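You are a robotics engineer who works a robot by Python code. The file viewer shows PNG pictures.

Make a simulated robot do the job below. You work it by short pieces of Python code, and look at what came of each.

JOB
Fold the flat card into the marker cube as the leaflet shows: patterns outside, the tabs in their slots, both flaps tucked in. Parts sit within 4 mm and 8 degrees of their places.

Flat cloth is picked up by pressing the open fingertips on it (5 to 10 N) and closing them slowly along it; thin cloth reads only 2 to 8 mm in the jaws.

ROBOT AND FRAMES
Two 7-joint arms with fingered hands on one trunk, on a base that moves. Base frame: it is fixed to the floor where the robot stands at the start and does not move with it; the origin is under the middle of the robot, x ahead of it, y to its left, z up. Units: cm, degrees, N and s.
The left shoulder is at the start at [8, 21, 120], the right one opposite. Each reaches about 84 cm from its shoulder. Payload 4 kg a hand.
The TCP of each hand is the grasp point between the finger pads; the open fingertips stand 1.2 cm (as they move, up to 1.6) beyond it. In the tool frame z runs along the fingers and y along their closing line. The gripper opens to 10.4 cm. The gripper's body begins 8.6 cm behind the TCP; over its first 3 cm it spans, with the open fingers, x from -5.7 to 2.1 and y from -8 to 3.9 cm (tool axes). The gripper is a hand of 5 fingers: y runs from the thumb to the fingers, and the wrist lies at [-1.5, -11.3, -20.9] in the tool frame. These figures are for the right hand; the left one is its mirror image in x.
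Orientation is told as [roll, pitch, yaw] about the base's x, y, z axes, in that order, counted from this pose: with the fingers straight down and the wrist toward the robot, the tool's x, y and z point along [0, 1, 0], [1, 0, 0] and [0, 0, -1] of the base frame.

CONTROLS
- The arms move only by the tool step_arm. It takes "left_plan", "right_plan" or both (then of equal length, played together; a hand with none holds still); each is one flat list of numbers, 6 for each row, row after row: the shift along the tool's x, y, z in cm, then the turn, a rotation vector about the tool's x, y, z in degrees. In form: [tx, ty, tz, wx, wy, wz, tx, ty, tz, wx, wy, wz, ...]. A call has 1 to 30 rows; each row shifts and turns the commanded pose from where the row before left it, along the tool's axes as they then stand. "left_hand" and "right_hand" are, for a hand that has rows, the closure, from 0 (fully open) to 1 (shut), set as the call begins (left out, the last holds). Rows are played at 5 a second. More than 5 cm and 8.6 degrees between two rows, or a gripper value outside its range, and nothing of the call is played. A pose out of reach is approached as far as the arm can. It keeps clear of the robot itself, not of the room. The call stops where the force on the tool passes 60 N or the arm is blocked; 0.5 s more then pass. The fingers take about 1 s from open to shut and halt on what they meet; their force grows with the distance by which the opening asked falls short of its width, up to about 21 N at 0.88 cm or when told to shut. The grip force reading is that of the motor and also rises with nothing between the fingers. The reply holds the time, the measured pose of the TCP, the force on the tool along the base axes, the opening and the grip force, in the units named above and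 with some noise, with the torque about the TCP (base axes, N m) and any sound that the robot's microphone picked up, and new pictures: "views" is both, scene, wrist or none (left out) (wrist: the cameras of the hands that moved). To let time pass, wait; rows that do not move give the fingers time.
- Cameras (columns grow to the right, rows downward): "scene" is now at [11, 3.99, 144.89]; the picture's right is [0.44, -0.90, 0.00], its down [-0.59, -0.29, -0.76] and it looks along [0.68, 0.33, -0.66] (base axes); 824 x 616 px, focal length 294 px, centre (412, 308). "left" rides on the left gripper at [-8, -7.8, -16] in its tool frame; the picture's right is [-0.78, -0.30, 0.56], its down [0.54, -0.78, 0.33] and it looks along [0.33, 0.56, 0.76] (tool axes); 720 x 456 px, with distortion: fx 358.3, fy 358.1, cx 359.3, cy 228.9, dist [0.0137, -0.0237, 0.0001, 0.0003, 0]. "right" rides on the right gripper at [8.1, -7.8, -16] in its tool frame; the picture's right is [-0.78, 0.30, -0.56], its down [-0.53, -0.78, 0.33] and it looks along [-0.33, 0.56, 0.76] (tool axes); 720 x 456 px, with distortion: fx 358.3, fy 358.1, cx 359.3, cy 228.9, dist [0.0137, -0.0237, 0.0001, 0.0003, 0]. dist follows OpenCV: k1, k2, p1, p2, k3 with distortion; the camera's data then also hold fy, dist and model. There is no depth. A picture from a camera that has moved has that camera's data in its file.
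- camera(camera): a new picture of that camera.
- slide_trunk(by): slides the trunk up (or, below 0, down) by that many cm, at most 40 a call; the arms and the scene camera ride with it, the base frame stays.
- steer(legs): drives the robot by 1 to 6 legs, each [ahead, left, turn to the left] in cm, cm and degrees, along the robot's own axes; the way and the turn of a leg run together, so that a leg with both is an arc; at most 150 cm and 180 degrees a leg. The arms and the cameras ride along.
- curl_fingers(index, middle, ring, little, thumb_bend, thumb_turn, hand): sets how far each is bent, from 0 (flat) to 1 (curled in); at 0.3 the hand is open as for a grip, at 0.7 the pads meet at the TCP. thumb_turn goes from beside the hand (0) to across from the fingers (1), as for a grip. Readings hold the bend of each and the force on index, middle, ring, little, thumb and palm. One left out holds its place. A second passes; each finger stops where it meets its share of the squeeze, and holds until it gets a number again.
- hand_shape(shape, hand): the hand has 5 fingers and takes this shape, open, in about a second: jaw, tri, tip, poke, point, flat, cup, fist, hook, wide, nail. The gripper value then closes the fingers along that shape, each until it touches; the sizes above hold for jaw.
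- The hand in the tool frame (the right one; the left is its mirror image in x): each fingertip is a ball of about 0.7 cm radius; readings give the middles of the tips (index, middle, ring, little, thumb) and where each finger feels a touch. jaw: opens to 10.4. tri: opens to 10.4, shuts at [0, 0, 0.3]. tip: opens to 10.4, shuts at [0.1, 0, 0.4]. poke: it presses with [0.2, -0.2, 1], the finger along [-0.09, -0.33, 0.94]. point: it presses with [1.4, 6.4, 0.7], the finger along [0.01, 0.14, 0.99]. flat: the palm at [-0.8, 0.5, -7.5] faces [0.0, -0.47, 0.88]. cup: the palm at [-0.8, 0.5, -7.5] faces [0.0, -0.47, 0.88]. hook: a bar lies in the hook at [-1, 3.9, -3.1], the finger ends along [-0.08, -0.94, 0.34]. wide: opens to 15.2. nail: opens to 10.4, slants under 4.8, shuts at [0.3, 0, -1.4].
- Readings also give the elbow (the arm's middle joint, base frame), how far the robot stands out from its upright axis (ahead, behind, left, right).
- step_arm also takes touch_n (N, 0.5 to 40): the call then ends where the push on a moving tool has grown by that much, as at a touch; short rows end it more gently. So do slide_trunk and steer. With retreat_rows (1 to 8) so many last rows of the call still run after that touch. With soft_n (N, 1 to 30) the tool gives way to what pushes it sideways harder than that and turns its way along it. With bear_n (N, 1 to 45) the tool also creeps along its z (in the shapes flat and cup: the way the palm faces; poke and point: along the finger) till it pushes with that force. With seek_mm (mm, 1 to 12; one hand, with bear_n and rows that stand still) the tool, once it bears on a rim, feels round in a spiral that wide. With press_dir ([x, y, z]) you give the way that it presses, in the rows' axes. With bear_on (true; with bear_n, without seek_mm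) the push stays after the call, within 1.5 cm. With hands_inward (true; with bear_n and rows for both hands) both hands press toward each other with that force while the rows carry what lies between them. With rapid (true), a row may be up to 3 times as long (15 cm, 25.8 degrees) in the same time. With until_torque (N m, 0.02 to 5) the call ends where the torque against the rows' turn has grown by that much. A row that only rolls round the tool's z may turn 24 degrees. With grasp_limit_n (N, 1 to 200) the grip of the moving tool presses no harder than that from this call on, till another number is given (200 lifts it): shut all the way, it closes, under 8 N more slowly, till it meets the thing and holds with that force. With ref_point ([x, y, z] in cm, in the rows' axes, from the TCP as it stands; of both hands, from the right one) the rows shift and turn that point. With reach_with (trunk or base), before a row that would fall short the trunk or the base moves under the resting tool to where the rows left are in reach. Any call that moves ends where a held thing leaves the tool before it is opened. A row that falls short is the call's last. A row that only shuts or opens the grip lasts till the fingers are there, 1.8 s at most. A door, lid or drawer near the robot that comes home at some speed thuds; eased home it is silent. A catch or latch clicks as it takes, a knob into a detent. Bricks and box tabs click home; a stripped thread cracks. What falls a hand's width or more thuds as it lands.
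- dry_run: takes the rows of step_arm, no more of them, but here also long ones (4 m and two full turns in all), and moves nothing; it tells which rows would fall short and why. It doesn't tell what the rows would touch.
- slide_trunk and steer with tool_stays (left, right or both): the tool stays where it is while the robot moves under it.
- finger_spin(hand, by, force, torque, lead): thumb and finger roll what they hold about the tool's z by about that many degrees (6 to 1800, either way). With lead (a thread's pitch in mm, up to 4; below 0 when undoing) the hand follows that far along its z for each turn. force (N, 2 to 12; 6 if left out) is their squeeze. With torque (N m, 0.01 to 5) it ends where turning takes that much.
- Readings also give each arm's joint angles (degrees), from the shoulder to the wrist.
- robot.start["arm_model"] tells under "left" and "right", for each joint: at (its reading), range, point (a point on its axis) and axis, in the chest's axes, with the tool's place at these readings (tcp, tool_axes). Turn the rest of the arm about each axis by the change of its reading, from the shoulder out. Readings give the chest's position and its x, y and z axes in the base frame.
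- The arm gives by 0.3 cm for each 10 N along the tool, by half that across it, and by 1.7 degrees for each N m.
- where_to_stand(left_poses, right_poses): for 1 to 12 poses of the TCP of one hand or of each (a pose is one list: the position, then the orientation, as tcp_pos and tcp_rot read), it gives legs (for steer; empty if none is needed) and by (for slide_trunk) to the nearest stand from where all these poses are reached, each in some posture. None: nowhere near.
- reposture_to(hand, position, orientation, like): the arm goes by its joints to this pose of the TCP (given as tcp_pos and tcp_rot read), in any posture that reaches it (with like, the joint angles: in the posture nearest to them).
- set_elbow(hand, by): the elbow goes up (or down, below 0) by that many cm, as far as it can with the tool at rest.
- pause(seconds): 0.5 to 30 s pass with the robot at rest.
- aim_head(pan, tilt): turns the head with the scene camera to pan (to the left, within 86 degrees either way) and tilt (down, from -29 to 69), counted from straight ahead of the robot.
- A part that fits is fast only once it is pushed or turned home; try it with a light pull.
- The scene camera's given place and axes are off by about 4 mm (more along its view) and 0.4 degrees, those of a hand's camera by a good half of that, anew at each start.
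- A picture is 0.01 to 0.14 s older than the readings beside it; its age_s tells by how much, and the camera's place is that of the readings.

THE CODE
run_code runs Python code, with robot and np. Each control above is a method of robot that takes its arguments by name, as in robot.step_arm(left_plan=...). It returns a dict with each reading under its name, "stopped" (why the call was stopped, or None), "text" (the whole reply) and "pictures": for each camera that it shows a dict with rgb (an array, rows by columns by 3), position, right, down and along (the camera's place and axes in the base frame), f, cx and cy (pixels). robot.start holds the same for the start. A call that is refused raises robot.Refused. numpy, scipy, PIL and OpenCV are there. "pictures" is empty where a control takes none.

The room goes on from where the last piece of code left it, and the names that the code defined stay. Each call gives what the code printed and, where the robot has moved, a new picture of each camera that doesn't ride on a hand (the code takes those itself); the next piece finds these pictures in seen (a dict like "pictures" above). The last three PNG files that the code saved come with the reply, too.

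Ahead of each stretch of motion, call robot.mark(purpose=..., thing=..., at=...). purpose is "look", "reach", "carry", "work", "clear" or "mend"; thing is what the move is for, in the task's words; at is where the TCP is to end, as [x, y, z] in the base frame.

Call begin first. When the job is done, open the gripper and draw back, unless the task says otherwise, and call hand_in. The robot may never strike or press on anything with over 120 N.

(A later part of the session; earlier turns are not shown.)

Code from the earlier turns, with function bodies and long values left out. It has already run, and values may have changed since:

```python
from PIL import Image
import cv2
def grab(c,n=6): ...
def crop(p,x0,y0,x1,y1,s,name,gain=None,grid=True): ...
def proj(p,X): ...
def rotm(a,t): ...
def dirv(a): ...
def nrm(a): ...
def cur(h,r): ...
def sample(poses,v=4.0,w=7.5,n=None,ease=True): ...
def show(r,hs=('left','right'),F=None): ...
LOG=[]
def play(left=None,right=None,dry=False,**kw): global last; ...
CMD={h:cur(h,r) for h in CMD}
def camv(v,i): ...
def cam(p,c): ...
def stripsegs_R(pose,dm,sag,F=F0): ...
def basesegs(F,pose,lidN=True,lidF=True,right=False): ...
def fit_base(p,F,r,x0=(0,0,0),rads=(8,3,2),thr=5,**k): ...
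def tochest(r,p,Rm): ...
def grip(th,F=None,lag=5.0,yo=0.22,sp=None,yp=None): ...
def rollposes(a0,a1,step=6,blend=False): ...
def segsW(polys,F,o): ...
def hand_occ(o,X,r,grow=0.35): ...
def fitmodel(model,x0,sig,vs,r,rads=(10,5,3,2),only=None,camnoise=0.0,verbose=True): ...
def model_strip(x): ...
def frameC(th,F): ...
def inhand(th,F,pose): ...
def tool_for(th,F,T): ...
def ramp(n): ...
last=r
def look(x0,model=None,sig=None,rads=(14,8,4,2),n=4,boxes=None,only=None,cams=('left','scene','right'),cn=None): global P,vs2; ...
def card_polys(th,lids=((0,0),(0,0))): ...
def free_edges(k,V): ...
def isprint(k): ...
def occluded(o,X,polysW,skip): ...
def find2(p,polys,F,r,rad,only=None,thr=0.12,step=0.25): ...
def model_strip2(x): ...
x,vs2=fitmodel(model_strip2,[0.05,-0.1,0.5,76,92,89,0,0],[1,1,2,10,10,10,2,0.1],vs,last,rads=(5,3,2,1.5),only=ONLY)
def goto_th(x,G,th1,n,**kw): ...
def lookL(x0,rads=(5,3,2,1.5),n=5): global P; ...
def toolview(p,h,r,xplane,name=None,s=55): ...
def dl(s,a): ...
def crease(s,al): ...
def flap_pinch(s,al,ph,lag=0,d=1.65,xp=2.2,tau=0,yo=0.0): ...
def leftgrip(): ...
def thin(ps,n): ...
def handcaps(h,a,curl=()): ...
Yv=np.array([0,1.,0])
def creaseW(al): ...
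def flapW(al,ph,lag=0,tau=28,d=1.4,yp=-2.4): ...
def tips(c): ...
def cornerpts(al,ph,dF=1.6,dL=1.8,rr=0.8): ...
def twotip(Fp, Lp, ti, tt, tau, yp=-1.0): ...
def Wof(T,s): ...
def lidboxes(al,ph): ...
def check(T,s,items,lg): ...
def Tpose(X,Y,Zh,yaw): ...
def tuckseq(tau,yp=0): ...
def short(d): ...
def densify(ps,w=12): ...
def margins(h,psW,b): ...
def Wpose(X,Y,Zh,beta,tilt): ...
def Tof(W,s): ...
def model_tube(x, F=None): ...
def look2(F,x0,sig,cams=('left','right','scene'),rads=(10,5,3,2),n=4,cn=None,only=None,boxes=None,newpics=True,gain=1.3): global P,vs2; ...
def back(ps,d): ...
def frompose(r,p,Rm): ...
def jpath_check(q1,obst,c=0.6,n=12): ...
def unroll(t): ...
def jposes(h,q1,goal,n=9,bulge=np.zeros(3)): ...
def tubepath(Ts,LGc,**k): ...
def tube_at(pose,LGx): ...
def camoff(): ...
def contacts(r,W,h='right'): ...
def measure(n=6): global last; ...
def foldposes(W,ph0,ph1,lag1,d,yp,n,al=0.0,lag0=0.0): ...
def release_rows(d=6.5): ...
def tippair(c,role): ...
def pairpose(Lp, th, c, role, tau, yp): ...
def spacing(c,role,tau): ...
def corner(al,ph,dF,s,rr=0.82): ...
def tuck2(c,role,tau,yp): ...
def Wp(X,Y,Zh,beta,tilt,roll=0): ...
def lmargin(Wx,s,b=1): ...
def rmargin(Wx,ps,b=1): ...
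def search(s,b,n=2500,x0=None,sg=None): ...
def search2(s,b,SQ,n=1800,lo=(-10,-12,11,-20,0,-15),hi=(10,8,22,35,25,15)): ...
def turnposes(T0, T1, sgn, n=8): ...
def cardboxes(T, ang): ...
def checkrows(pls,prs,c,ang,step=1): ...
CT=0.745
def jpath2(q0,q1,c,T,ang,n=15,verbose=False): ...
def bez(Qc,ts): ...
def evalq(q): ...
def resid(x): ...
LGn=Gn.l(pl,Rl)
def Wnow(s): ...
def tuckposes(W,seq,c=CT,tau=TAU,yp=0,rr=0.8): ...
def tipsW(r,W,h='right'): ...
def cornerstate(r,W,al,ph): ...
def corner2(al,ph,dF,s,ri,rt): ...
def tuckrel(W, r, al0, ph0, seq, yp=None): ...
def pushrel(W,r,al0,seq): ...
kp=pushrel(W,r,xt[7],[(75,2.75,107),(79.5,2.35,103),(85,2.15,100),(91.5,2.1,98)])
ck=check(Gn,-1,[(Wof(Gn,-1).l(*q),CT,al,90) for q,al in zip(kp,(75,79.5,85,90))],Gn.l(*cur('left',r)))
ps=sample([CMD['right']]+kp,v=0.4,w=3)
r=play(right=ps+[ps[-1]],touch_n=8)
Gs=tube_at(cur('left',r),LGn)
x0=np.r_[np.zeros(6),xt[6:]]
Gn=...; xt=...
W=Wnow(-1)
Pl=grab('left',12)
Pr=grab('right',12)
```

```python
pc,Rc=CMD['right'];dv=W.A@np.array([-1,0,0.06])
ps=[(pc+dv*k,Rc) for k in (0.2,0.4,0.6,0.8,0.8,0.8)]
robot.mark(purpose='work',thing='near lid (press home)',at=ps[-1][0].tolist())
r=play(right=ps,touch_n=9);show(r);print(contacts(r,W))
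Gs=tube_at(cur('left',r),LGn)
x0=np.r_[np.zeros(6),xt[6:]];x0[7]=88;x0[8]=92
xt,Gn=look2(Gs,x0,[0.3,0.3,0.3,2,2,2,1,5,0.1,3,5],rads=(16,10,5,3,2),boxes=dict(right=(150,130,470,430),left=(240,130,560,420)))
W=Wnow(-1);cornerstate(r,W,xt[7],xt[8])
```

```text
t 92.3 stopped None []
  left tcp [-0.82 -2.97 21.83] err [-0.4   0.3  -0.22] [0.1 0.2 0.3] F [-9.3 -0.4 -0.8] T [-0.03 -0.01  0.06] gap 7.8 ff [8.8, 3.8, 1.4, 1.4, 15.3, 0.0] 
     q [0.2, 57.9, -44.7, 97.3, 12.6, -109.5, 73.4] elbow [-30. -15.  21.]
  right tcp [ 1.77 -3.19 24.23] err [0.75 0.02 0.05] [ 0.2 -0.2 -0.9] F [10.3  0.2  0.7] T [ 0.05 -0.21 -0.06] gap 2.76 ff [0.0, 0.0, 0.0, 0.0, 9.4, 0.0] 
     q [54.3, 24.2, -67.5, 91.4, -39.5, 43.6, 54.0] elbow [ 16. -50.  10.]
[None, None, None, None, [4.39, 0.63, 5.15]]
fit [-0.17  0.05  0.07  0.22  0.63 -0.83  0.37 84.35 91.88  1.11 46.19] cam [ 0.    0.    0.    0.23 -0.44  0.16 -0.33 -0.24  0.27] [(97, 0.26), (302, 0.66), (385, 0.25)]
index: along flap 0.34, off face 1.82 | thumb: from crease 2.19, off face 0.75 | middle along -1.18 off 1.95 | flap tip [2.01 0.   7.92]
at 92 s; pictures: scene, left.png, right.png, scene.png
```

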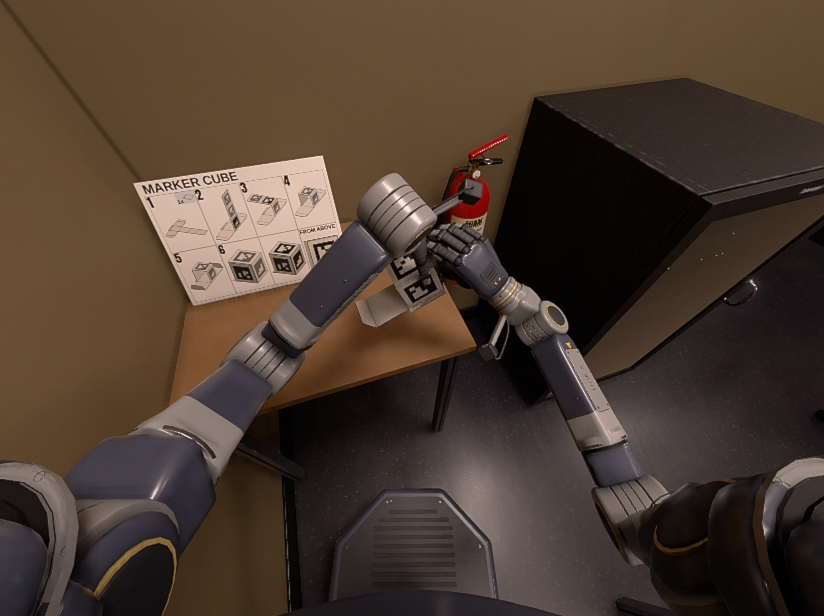

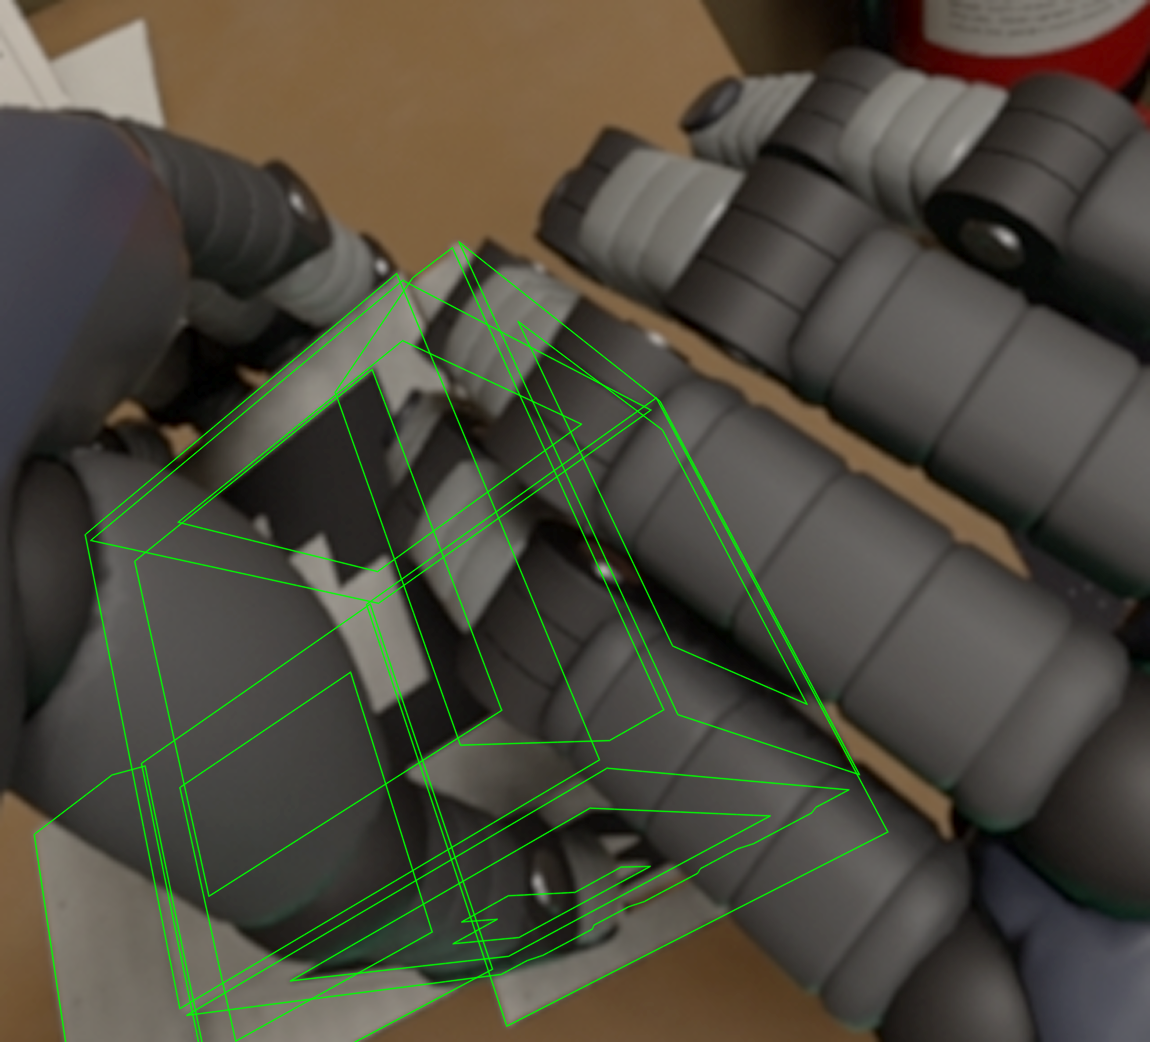

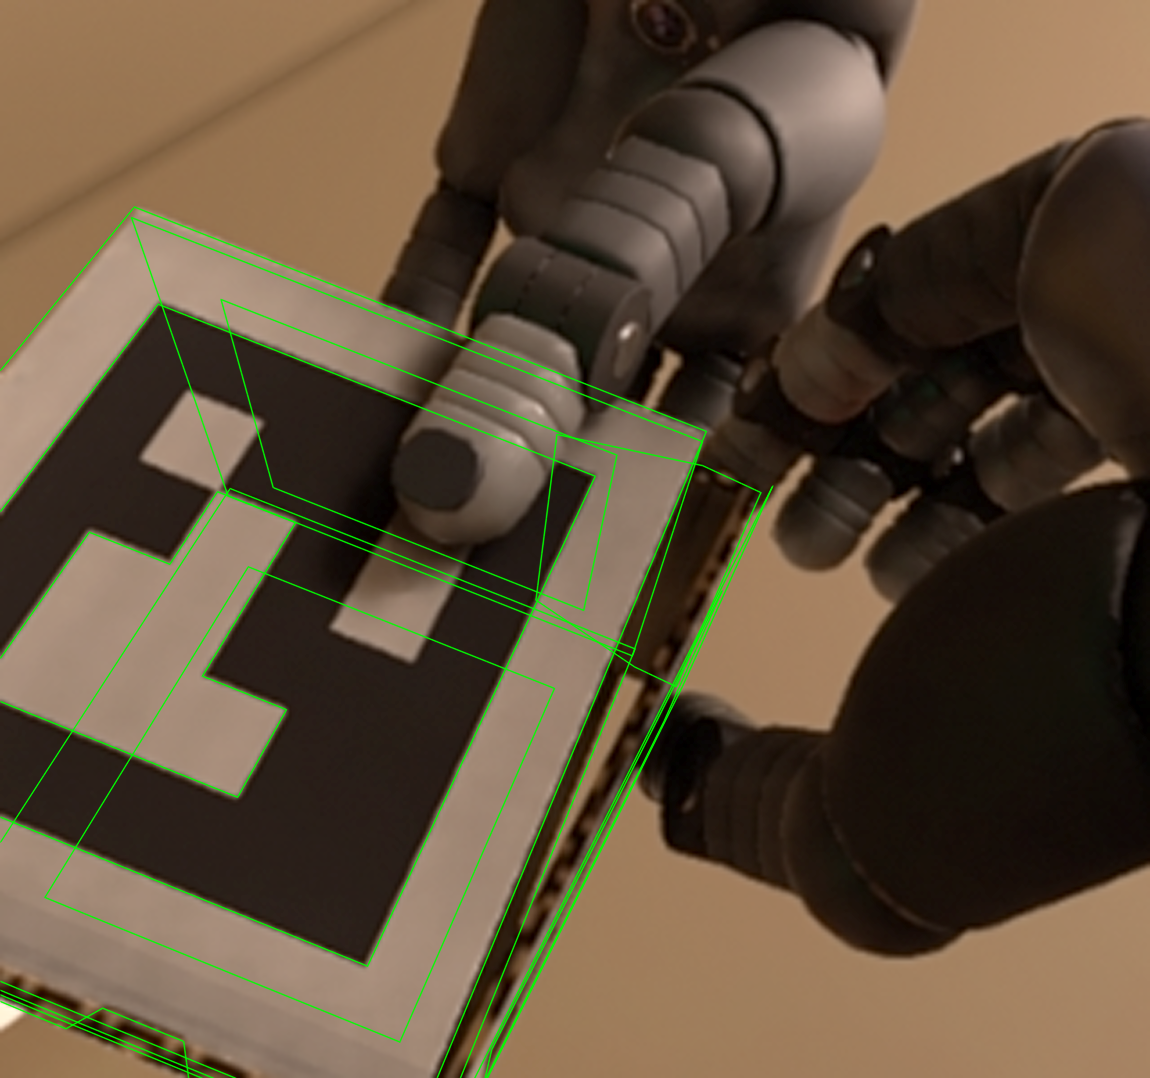

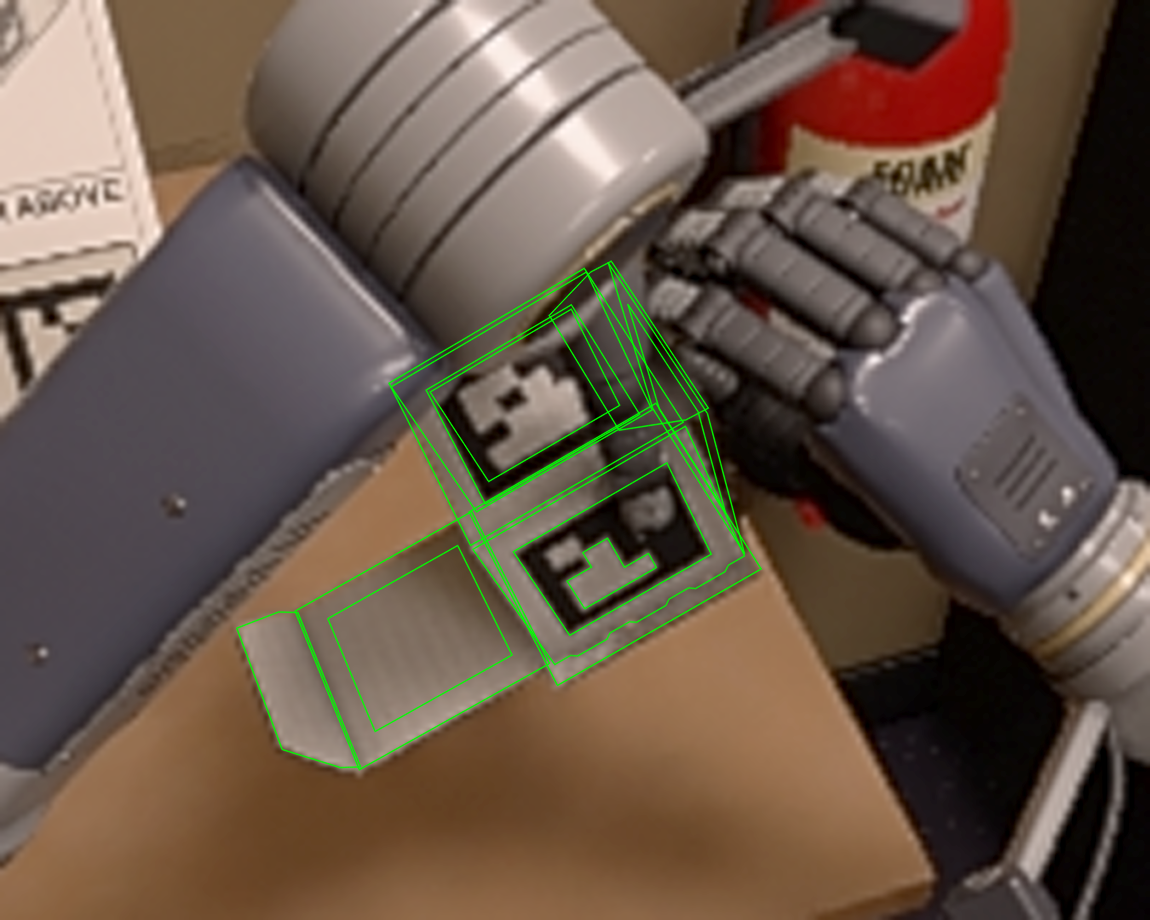

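```python
Pl=grab('left',16);Pr=grab('right',16)
def over(pic,view,F,segs,box,s,name,gain):
    x0,y0,x1,y1=box;im=cv2.resize(pic['rgb'][y0:y1,x0:x1].astype(np.float32),None,fx=s,fy=s,interpolation=cv2.INTER_CUBIC)
    im=(255*np.clip(im*gain/255,0,1)**0.7).astype(np.uint8).copy()
    for a,b,col in segs:
        u=proj(view,F.w(np.linspace(a,b,12)));u=((u-[x0,y0]+0.5)*s*16).astype(np.int32)
        cv2.polylines(im,[u],False,col,1,cv2.LINE_AA,4)
    Image.fromarray(im).save(name)
Wt=Wof(Gn,-1);al=xt[7];C=creaseW(al);sh=-8*np.sin(np.radians(xt[6]))
def segsN(al,ph,sh):
    C=creaseW(al);S=[];g=(0,255,0);rd=(255,0,0);bl=(0,160,255)
    for sg in (1,-1):
        y=Yv*sg;o=Yv*sh
        S+=[(np.array([3.85,0,8.1])+4.0*y+o,np.array([1,0,8.1])+4.0*y+o,g),(np.array([3.85,0,8.0])+3.9*y+o,np.array([3.85,0,5])+3.9*y+o*5/8,bl),(np.array([3.85,0,8.0])+4.1*y+o,np.array([3.85,0,5])+4.1*y+o*5/8,bl)]
        up=-0.1*nrm(al+ph)
        S+=[(C+up+3.85*y,C+up+3.85*y+0.8*dirv(al+ph),rd),(C+up+3.85*y+0.8*dirv(al+ph),C+up+2.95*y+2.76*dirv(al+ph),rd)]
    S+=[(np.array([3.85,-4+sh,8.1]),np.array([3.85,4+sh,8.1]),g),(C-3.95*Yv,C+3.95*Yv,rd)]
    return S
S=segsN(al,94,sh)
over(Pl,vs2[0],Wt,S,(330,175,390,235),16,'a.png',1.2)
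over(Pl,vs2[0],Wt,[],(330,175,390,235),16,'b.png',1.2)
over(Pr,vs2[1],Wt,S,(310,235,380,330),11,'c.png',1.6)
for q in LOG:
    if any('sound' in k for k in q): print(q['t'],[(k,q[k]) for k in q if 'sound' in k],q['left_force'],q['right_force'],q['right_finger forces'])
```

```text
Traceback (most recent call last):
  File "code88", line 20, in <module>
    over(Pl,vs2[0],Wt,S,(330,175,390,235),16,'a.png',1.2)
    ~~~~^^^^^^^^^^^^^^^^^^^^^^^^^^^^^^^^^^^^^^^^^^^^^^^^^
  File "code88", line 6, in over
    u=proj(view,F.w(np.linspace(a,b,12)));u=((u-[x0,y0]+0.5)*s*16).astype(np.int32)
                ~~~^^^^^^^^^^^^^^^^^^^^^
  File "code16", line 7, in w
    def w(s,p,Rm=None): return s.O+s.A@np.array(p) if Rm is None else (s.O+s.A@np.array(p),s.A@Rm)
                                   ~~~^~~~~~~~~~~~
ValueError: matmul: Input operand 1 has a mismatch in its core dimension 0, with gufunc signature (n?,k),(k,m?)->(n?,m?) (size 12 is different from 3)
at 92 s; pictures: none, as the robot has not moved
```

```python
def over(pic,view,F,segs,box,s,name,gain):
    x0,y0,x1,y1=box;im=cv2.resize(pic['rgb'][y0:y1,x0:x1].astype(np.float32),None,fx=s,fy=s,interpolation=cv2.INTER_CUBIC)
    im=(255*np.clip(im*gain/255,0,1)**0.7).astype(np.uint8).copy()
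    for a,b,col in segs:
        u=proj(view,np.linspace(a,b,12)@F.A.T+F.O);u=((u-[x0,y0]+0.5)*s*16).astype(np.int32)
        cv2.polylines(im,[u],False,col,1,cv2.LINE_AA,4)
    Image.fromarray(im).save(name)
over(Pl,vs2[0],Wt,S,(330,175,390,235),16,'a.png',1.2)
over(Pl,vs2[0],Wt,[],(330,175,390,235),16,'b.png',1.2)
over(Pr,vs2[1],Wt,S,(310,235,380,330),11,'c.png',1.6)
for q in LOG:
    if any('sound' in k for k in q): print(q['t'],[(k,q[k]) for k in q if 'sound' in k],q['left_force'],q['right_force'],q['right_finger forces'])
print(Wt.l(vs2[0]['position']),Wt.l(vs2[1]['position']))
```

```text
[10.96 -8.35 22.14] [  4.39 -18.02  -0.03]
at 92 s; pictures: a.png, b.png, c.png
```

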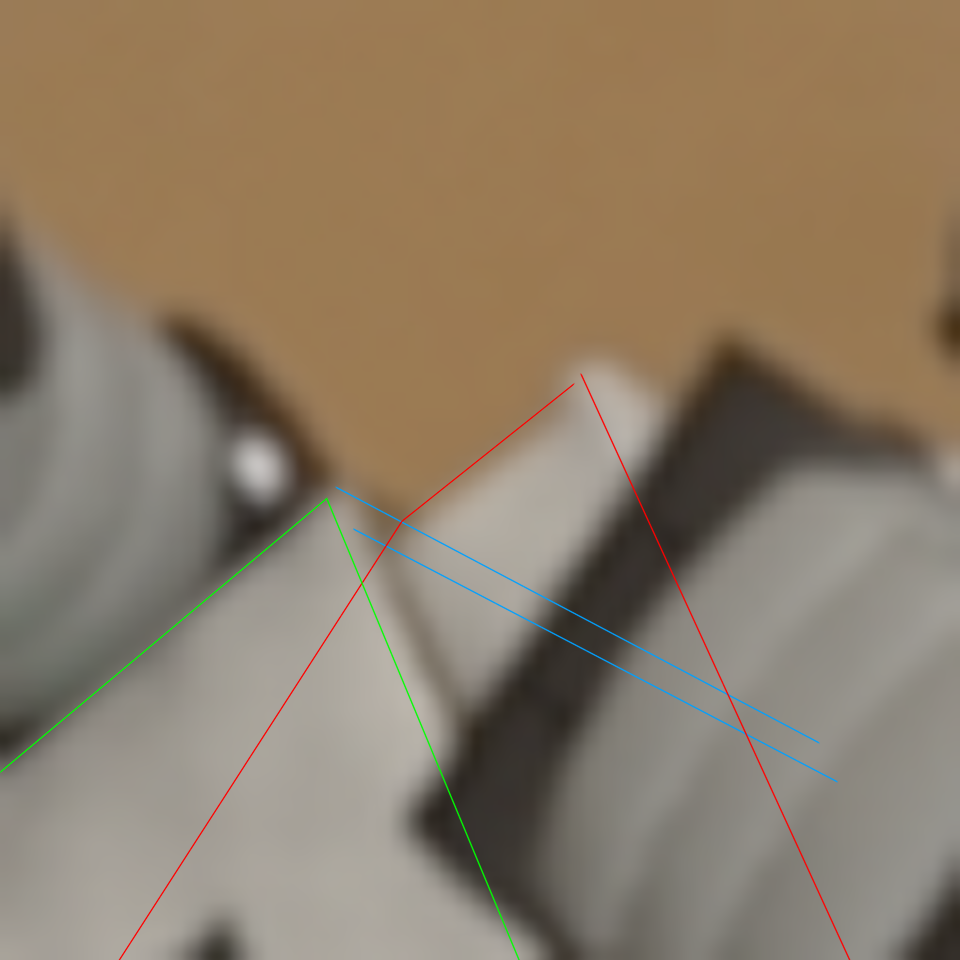

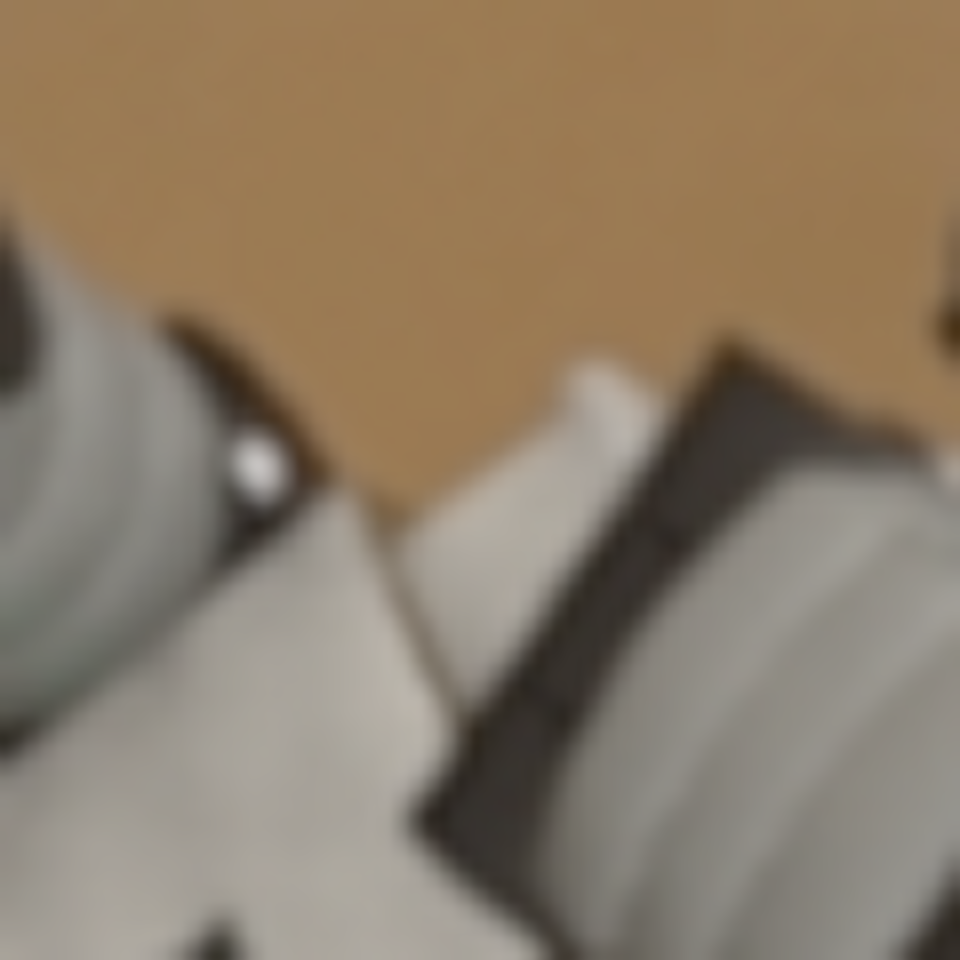

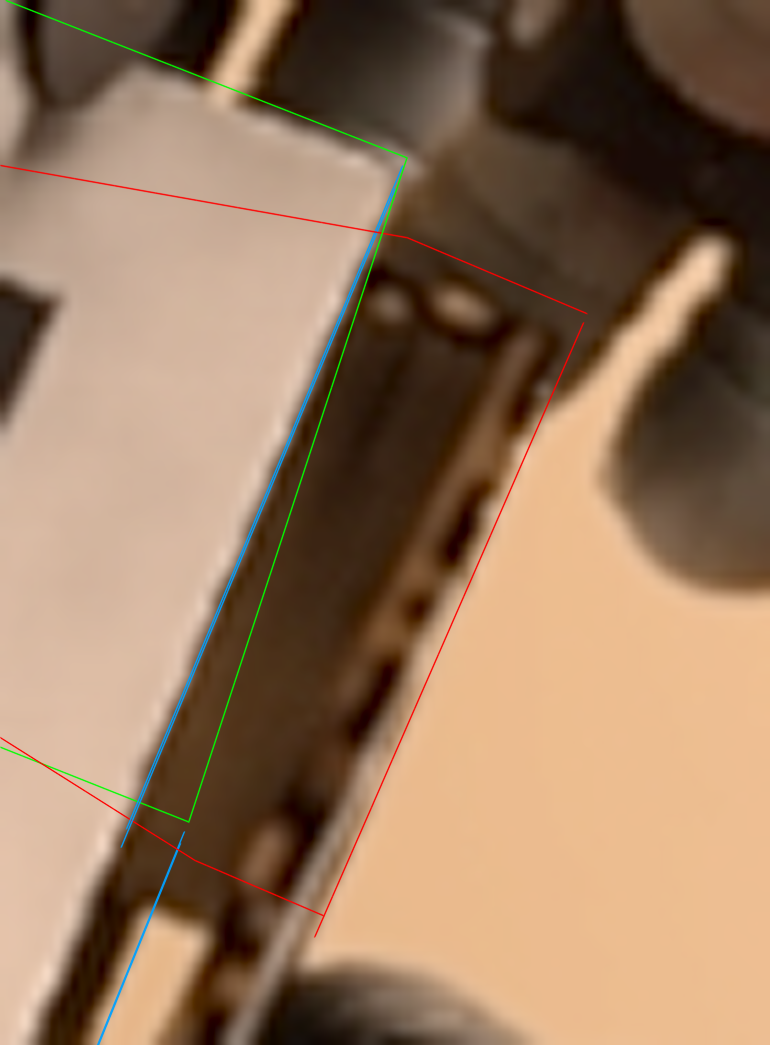

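```python
for i,q in enumerate(LOG):
    tx=q['text'];j=tx.find('click')
    print(i,q['t'],q['stopped'],'L',q['left_force'],q['left_finger forces'],'R',q['right_force'],q['right_finger forces'],tx[max(0,j-60):j+120].replace('\n',' | ') if j>=0 else '')
```

```text
0 6.5 None L [1.1, 0.4, 0.0] [0.0, 0.1, 0.0, 0.0, 0.0, 0.0] R [0.8, -0.5, 0.7] [0.1, 0.1, 0.1, 0.0, 0.0, 0.0] 
1 12.1 None L [-0.2, 1.7, 0.0] [0.0, 0.1, 0.1, 0.0, 0.1, 0.0] R [-0.3, 0.2, -0.2] [0.1, 0.1, 0.0, 0.1, 0.1, 0.0] 
2 16.7 None L [0.2, 2.4, 8.0] [0.0, 8.0, 0.0, 0.0, 0.1, 0.1] R [-0.1, 0.1, 0.7] [0.0, 0.0, 0.1, 0.0, 0.1, 0.1] 
3 18.6 None L [0.2, 1.4, 6.2] [0.1, 6.8, 0.0, 0.0, 0.0, 0.0] R [0.4, 0.5, 0.1] [0.0, 0.1, 0.0, 0.0, 0.0, 0.0] 
4 21.0 None L [0.4, 0.5, 7.4] [0.0, 7.9, 0.1, 0.0, 0.0, 0.1] R [0.0, 0.4, -0.6] [6.6, 0.7, 1.7, 0.5, 9.4, 0.1] 
5 25.6 None L [0.1, -0.2, 6.9] [0.0, 7.5, 0.0, 0.1, 0.0, 0.0] R [1.4, 2.0, 3.8] [6.9, 1.9, 1.4, 0.1, 9.0, 0.0] 
6 29.2 None L [-2.1, -0.1, 8.7] [0.0, 7.6, 0.0, 0.0, 0.0, 0.0] R [1.8, 0.1, -0.5] [9.0, 0.0, 0.0, 0.0, 9.2, 0.1] 
7 34.2 None L [-0.5, 0.2, 7.6] [0.0, 7.9, 0.1, 0.0, 0.0, 0.0] R [0.4, 0.2, -0.4] [14.6, 2.9, 1.5, 0.0, 19.1, 0.1] 
8 35.6 None L [-2.3, 0.5, 6.0] [0.0, 6.6, 0.0, 0.0, 0.0, 0.0] R [2.7, 0.6, -0.8] [14.6, 3.0, 1.8, 0.0, 19.4, 0.0] 
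9 36.8 None L [-1.8, 0.1, 6.0] [0.0, 6.4, 0.0, 0.0, 0.0, 0.0] R [2.1, 0.9, 2.3] [14.9, 4.3, 1.2, 0.1, 19.8, 0.1]  [0.0017, -0.0001, 1.0]] | head pan, tilt: [0.1, 52.0] | heard: click, click, click
10 38.3 None L [-1.4, 0.2, 8.4] [0.0, 7.8, 0.0, 0.0, 0.0, 0.0] R [-0.5, 0.0, 0.1] [0.1, 0.0, 0.1, 0.1, 0.0, 0.0] 
11 41.0 None L [0.4, -0.5, 0.7] [0.1, 0.1, 0.0, 0.0, 0.0, 0.0] R [0.6, -0.1, 0.3] [0.1, 0.0, 0.1, 0.0, 0.0, 0.0] 
12 42.0 None L [0.2, -0.7, 0.2] [1.4, 0.8, 0.4, 0.0, 2.9, 0.0] R [-0.4, 0.1, -0.7] [0.0, 0.1, 0.0, 0.1, 0.0, 0.0] 
13 45.2 None L [0.2, -0.4, -0.5] [7.8, 3.7, 2.6, 3.0, 16.9, 0.0] R [-0.6, 0.0, 0.6] [0.1, 0.0, 0.0, 0.0, 0.0, 0.0] 
14 50.2 None L [0.1, -0.3, 1.0] [7.9, 3.5, 1.6, 3.4, 16.2, 0.1] R [-0.1, 0.1, -0.4] [0.0, 0.0, 0.1, 0.0, 0.1, 0.0] 
15 51.9 None L [-0.7, 0.2, -0.3] [7.8, 3.4, 1.7, 4.2, 16.8, 0.0] R [-0.1, 0.2, 0.3] [0.0, 0.1, 0.0, 0.0, 0.0, 0.0] 
16 53.3 None L [-0.2, 0.3, 0.1] [7.9, 3.4, 1.7, 4.3, 17.1, 0.1] R [-0.4, -1.0, -0.4] [1.2, 0.8, 0.6, 0.0, 2.3, 0.1] 
17 58.3 None L [1.0, -1.6, -0.9] [8.4, 4.4, 1.7, 2.4, 15.8, 0.0] R [-0.6, 2.5, 0.8] [13.9, 2.2, 0.0, 0.0, 18.1, 0.0] 
18 61.0 None L [0.7, 0.0, 0.6] [7.9, 3.6, 1.9, 3.3, 16.7, 0.1] R [-0.5, 0.1, -0.4] [0.1, 0.0, 0.1, 0.0, 0.1, 0.1] 
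19 66.0 None L [0.2, -0.2, -0.9] [8.7, 3.6, 1.6, 1.1, 15.2, 0.1] R [0.5, 0.7, 0.2] [0.0, 0.0, 0.0, 0.0, 0.0, 0.0] 
20 67.7 None L [-0.6, -1.2, -0.2] [8.9, 4.1, 1.7, 1.0, 15.8, 0.0] R [-0.5, 0.7, 1.4] [0.0, 0.0, 0.0, 0.0, 0.0, 0.0] 
21 71.0 None L [-0.6, 1.2, -0.4] [8.0, 3.7, 2.0, 1.3, 15.3, 0.1] R [-0.2, -0.4, 0.4] [11.8, 3.5, 2.5, 0.0, 17.3, 0.1] 
22 75.9 None L [0.7, -1.8, -0.9] [8.6, 3.6, 1.9, 1.2, 15.9, 0.0] R [0.2, 1.8, 0.1] [12.9, 3.4, 0.0, 0.0, 17.6, 0.0] 
23 78.1 None L [0.1, 0.0, 0.2] [8.6, 3.9, 2.2, 1.8, 16.5, 0.1] R [0.3, -0.1, 0.9] [0.1, 0.1, 0.0, 0.0, 0.1, 0.0] 
24 82.3 None L [0.6, 0.1, 0.0] [7.9, 3.4, 1.5, 3.8, 16.3, 0.0] R [0.1, 0.2, 0.2] [0.0, 0.2, 0.0, 0.0, 0.0, 0.0] 
25 86.4 None L [-0.2, 1.7, -1.7] [8.1, 3.0, 2.4, 2.9, 16.0, 0.1] R [-0.1, -0.2, 1.9] [1.4, 0.1, 0.1, 0.0, 0.7, 0.0] 
26 88.3 None L [0.0, -0.3, -2.1] [8.4, 3.5, 1.5, 1.9, 15.9, 0.1] R [1.4, 0.2, 2.0] [1.5, 0.0, 0.0, 0.1, 0.4, 0.0] 
27 90.6 None L [-1.3, 3.9, -0.7] [9.4, 4.2, 1.8, 1.1, 15.6, 0.0] R [1.2, -5.0, -0.7] [0.1, 0.0, 0.0, 0.1, 4.6, 0.0] 
28 92.3 None L [-3.3, 8.7, -0.8] [8.8, 3.8, 1.4, 1.4, 15.3, 0.0] R [3.4, -9.7, 0.7] [0.0, 0.0, 0.0, 0.0, 9.4, 0.0]
at 92 s; pictures: none, as the robot has not moved
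```

```python
def lookclosed(s,al0,Gs=None):
    global xt,Gn,W
    Gs=Gs or tube_at(cur('left',last),LGn);x0=np.r_[np.zeros(6),xt[6:]];sig=[0.3,0.3,0.3,2,2,2,1,3,5,3,5];k=7 if s<0 else 9
    x0[k]=al0;x0[k+1]=92;sig[k]=5;sig[k+1]=0.05
    if s>0: sig[8]=0.05
    xt,Gn=look2(Gs,x0,sig,rads=(16,10,5,3,2),boxes=dict(right=(150,130,470,430),left=(240,130,560,420) if s<0 else None));W=Wnow(s)
pc,Rc=CMD['right'];dv=W.A@np.array([0,-1,0])
ps=[(pc+dv*k,Rc) for k in (0.2,0.4,0.6,0.6,0.6)]
robot.mark(purpose='work',thing='near lid (ease the flap past the wall edge)',at=ps[-1][0].tolist())
r=play(right=ps);show(r);print(contacts(r,W))
lookclosed(-1,86)
```

```text
t 93.5 stopped None []
  left tcp [-0.72 -3.19 21.89] err [-0.3   0.08 -0.16] [-0.1  0.3 -0.2] F [-8.3 -3.6 -2.5] T [-0.03  0.02 -0.08] gap 7.66 ff [8.1, 3.1, 1.2, 1.0, 16.6, 0.0] 
     q [0.1, 57.8, -44.8, 97.4, 12.7, -109.4, 73.3] elbow [-29. -15.  21.]
  right tcp [ 1.61 -3.68 24.36] err [0.55 0.14 0.19] [ 0.3 -0.3 -0.9] F [8.  3.4 1.8] T [ 0.11 -0.23 -0.06] gap 2.59 ff [0.1, 0.0, 0.0, 0.0, 8.5, 0.1] 
     q [55.6, 23.3, -68.3, 92.2, -40.3, 43.9, 54.3] elbow [ 16. -50.  10.]
[None, None, None, None, [4.38, 0.21, 5.39]]
fit [-0.02  0.22 -0.1   0.46  1.22 -0.7   0.7  90.22 92.    1.95 51.01] cam [ 0.    0.   -0.    0.2  -0.29 -0.01  0.49 -0.07 -0.67] [(90, 0.17), (288, 0.52), (355, 0.28)]
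at 94 s; pictures: scene, left.png, right.png, scene.png
```

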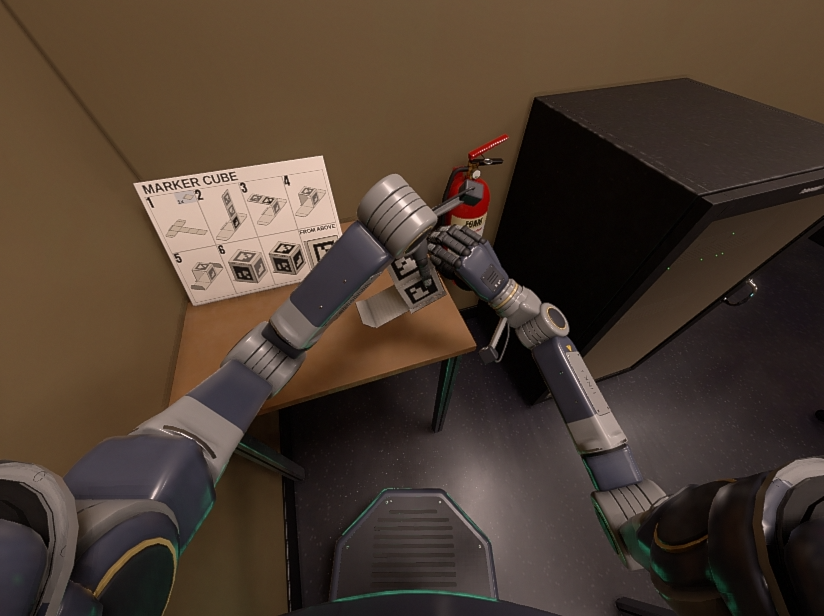

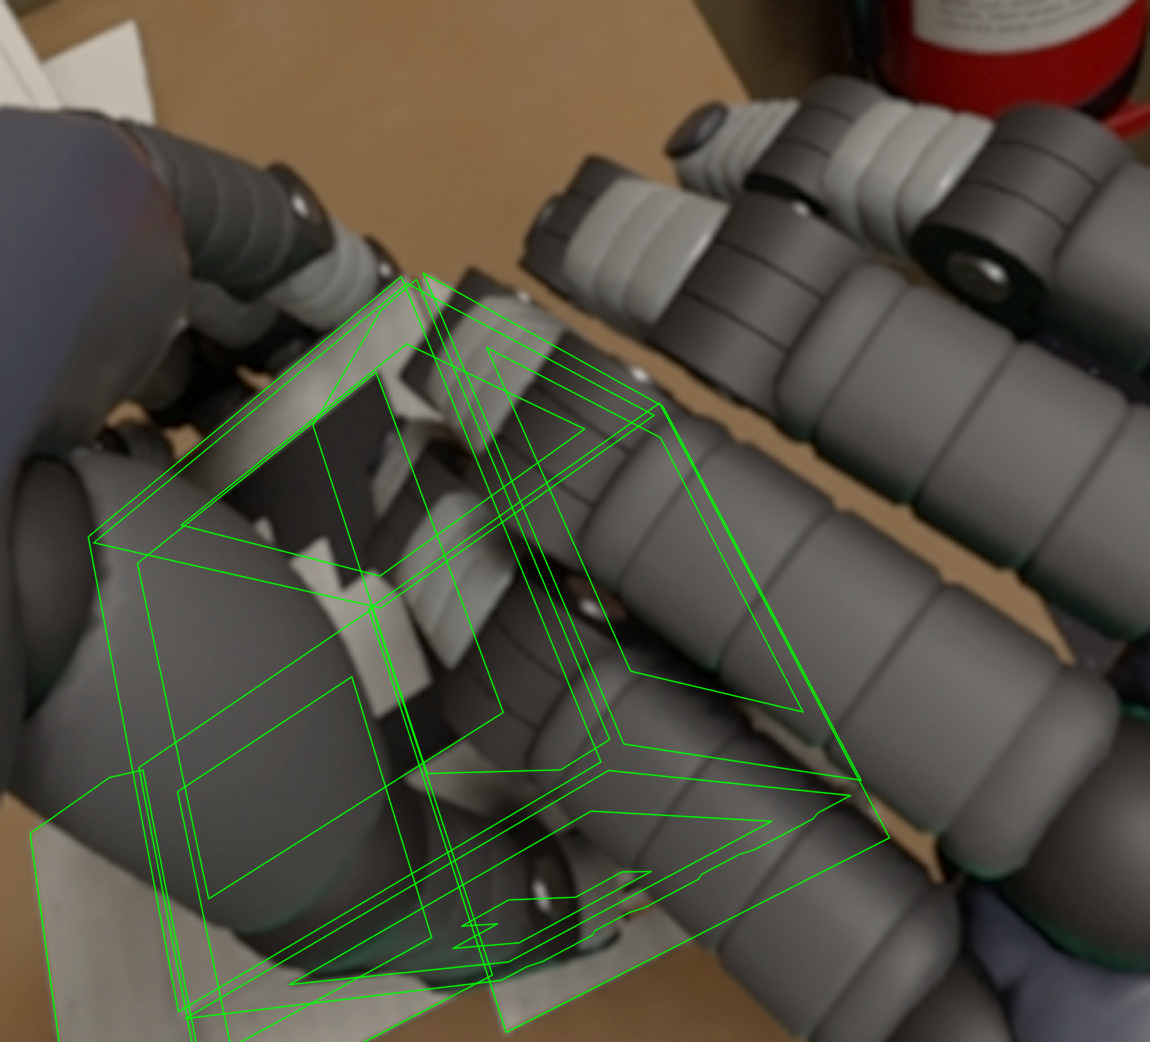

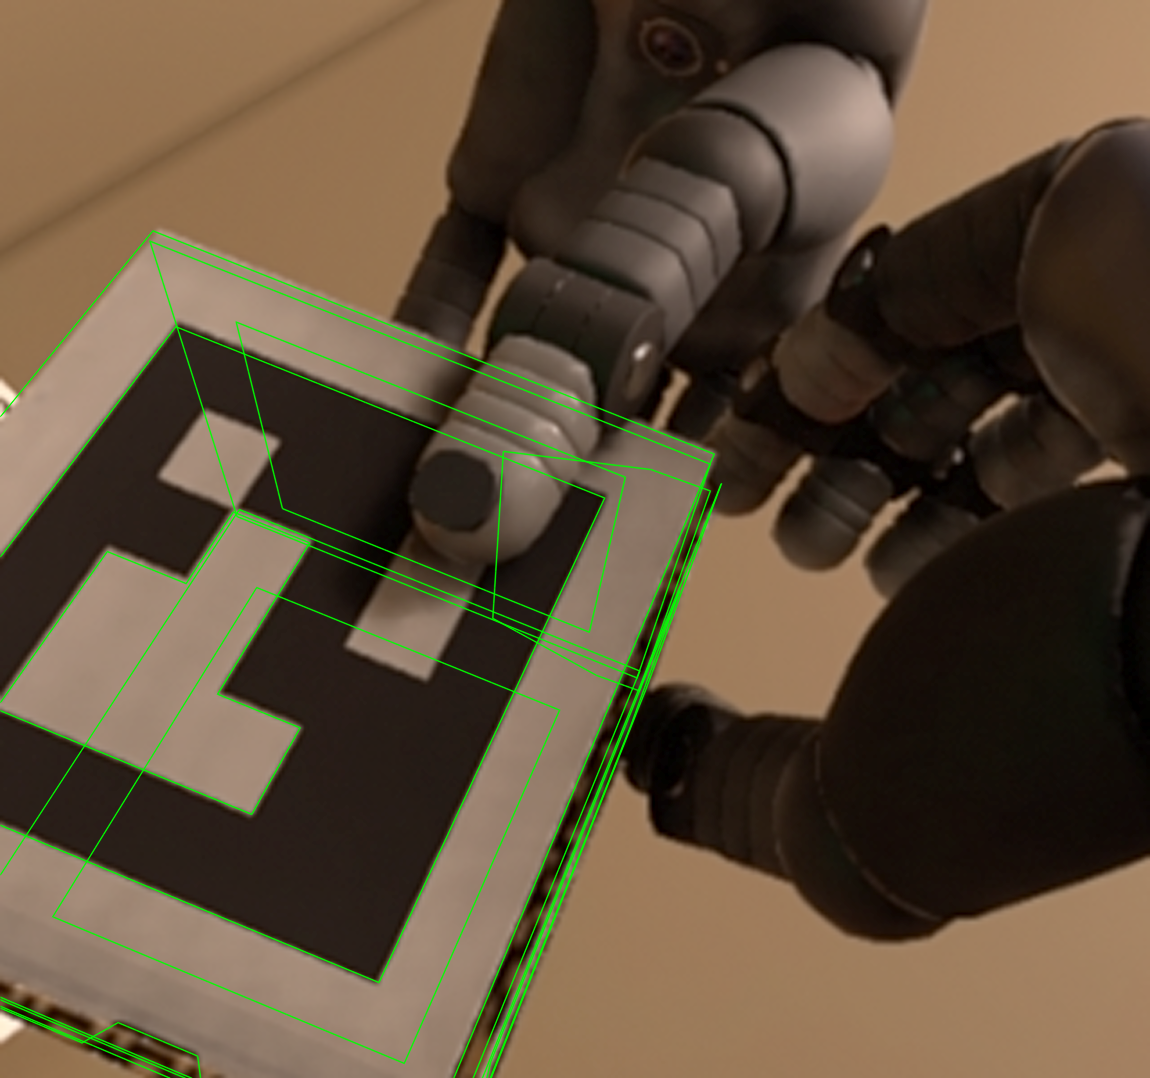

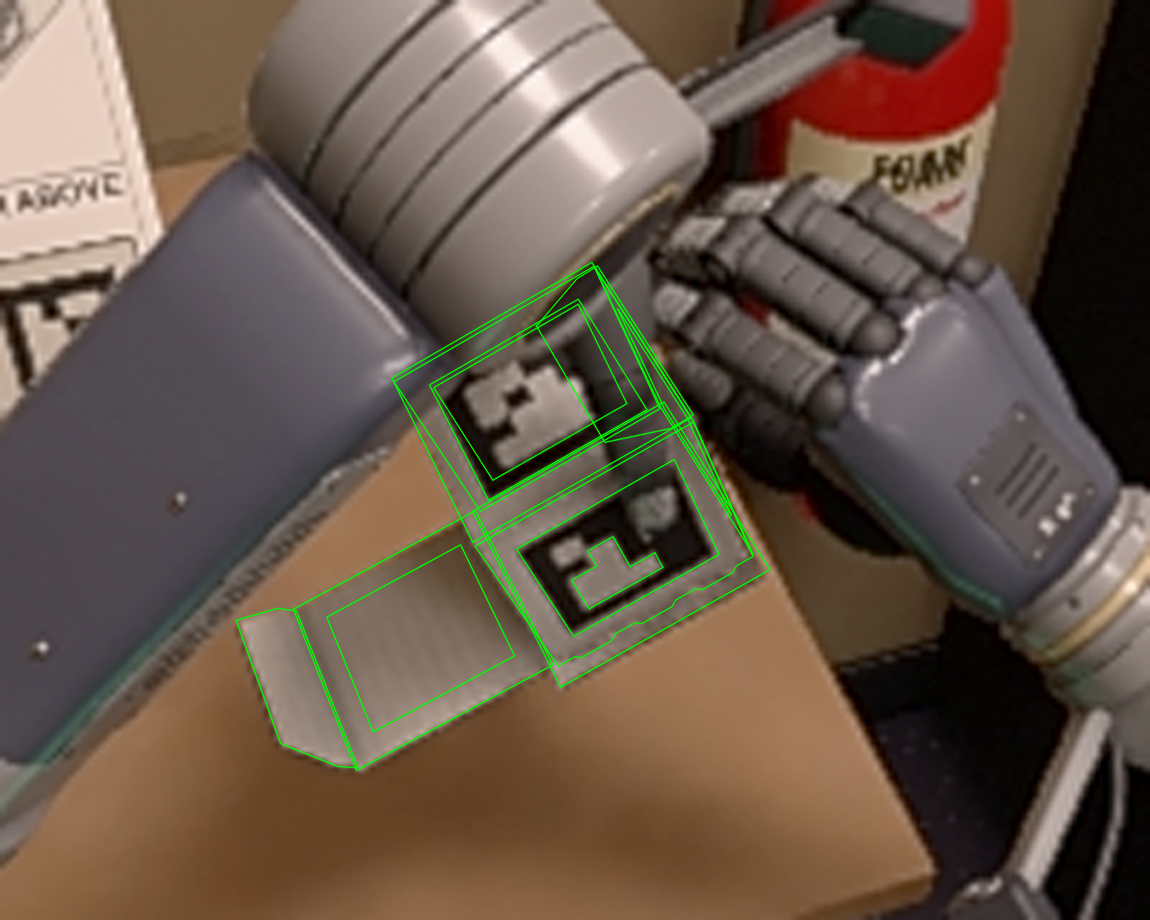

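```python
print('heard' in r['text'], r['text'][-120:])
pc,Rc=CMD['right']
ps=[(pc+W.A@np.array(v),Rc) for v in ((0.5,0.25,0),(1.3,0.45,0),(2.8,0.4,-0.1),(4.0,0.3,-0.3))]
robot.mark(purpose='clear',thing='near lid',at=ps[-1][0].tolist())
r=play(right=ps);show(r);print('heard' in r['text'])
lookclosed(-1,89)
```

```text
False 120.03]
chest axes: [[1.0, -0.0017, -0.0026], [0.0017, 1.0, 0.0005], [0.0026, -0.0005, 1.0]]
head pan, tilt: [0.1, 52.0]
t 94.8 stopped None []
  left tcp [-0.45 -3.25 22.01] err [-0.03  0.02 -0.04] [ 0.3 -0.1 -0.2] F [-0.4 -0.7 -0.2] T [-0.    0.05  0.  ] gap 7.64 ff [9.7, 3.5, 1.1, 1.2, 15.3, 0.1] 
     q [-0.1, 58.0, -44.8, 97.1, 12.6, -109.0, 73.5] elbow [-29. -15.  21.]
  right tcp [ 5.12 -3.41 25.43] err [ 0.22 -0.11  0.16] [ 0.1  0.1 -0. ] F [-0.3 -0.9  0.4] T [ 0.02  0.02 -0.02] gap 2.59 ff [0.0, 0.0, 0.1, 0.0, 0.1, 0.1] 
     q [56.0, 28.2, -65.7, 89.6, -37.4, 46.9, 57.3] elbow [ 17. -50.  11.]
False
fit [ 0.01 -0.2  -0.25 -0.    0.25  1.51  0.01 90.09 92.    0.81 49.69] cam [-0.    0.    0.    0.4  -0.49 -0.23  0.12 -0.16 -0.28] [(347, 0.3), (269, 0.38), (392, 0.22)]
at 95 s; pictures: scene, left.png, right.png, scene.png
```

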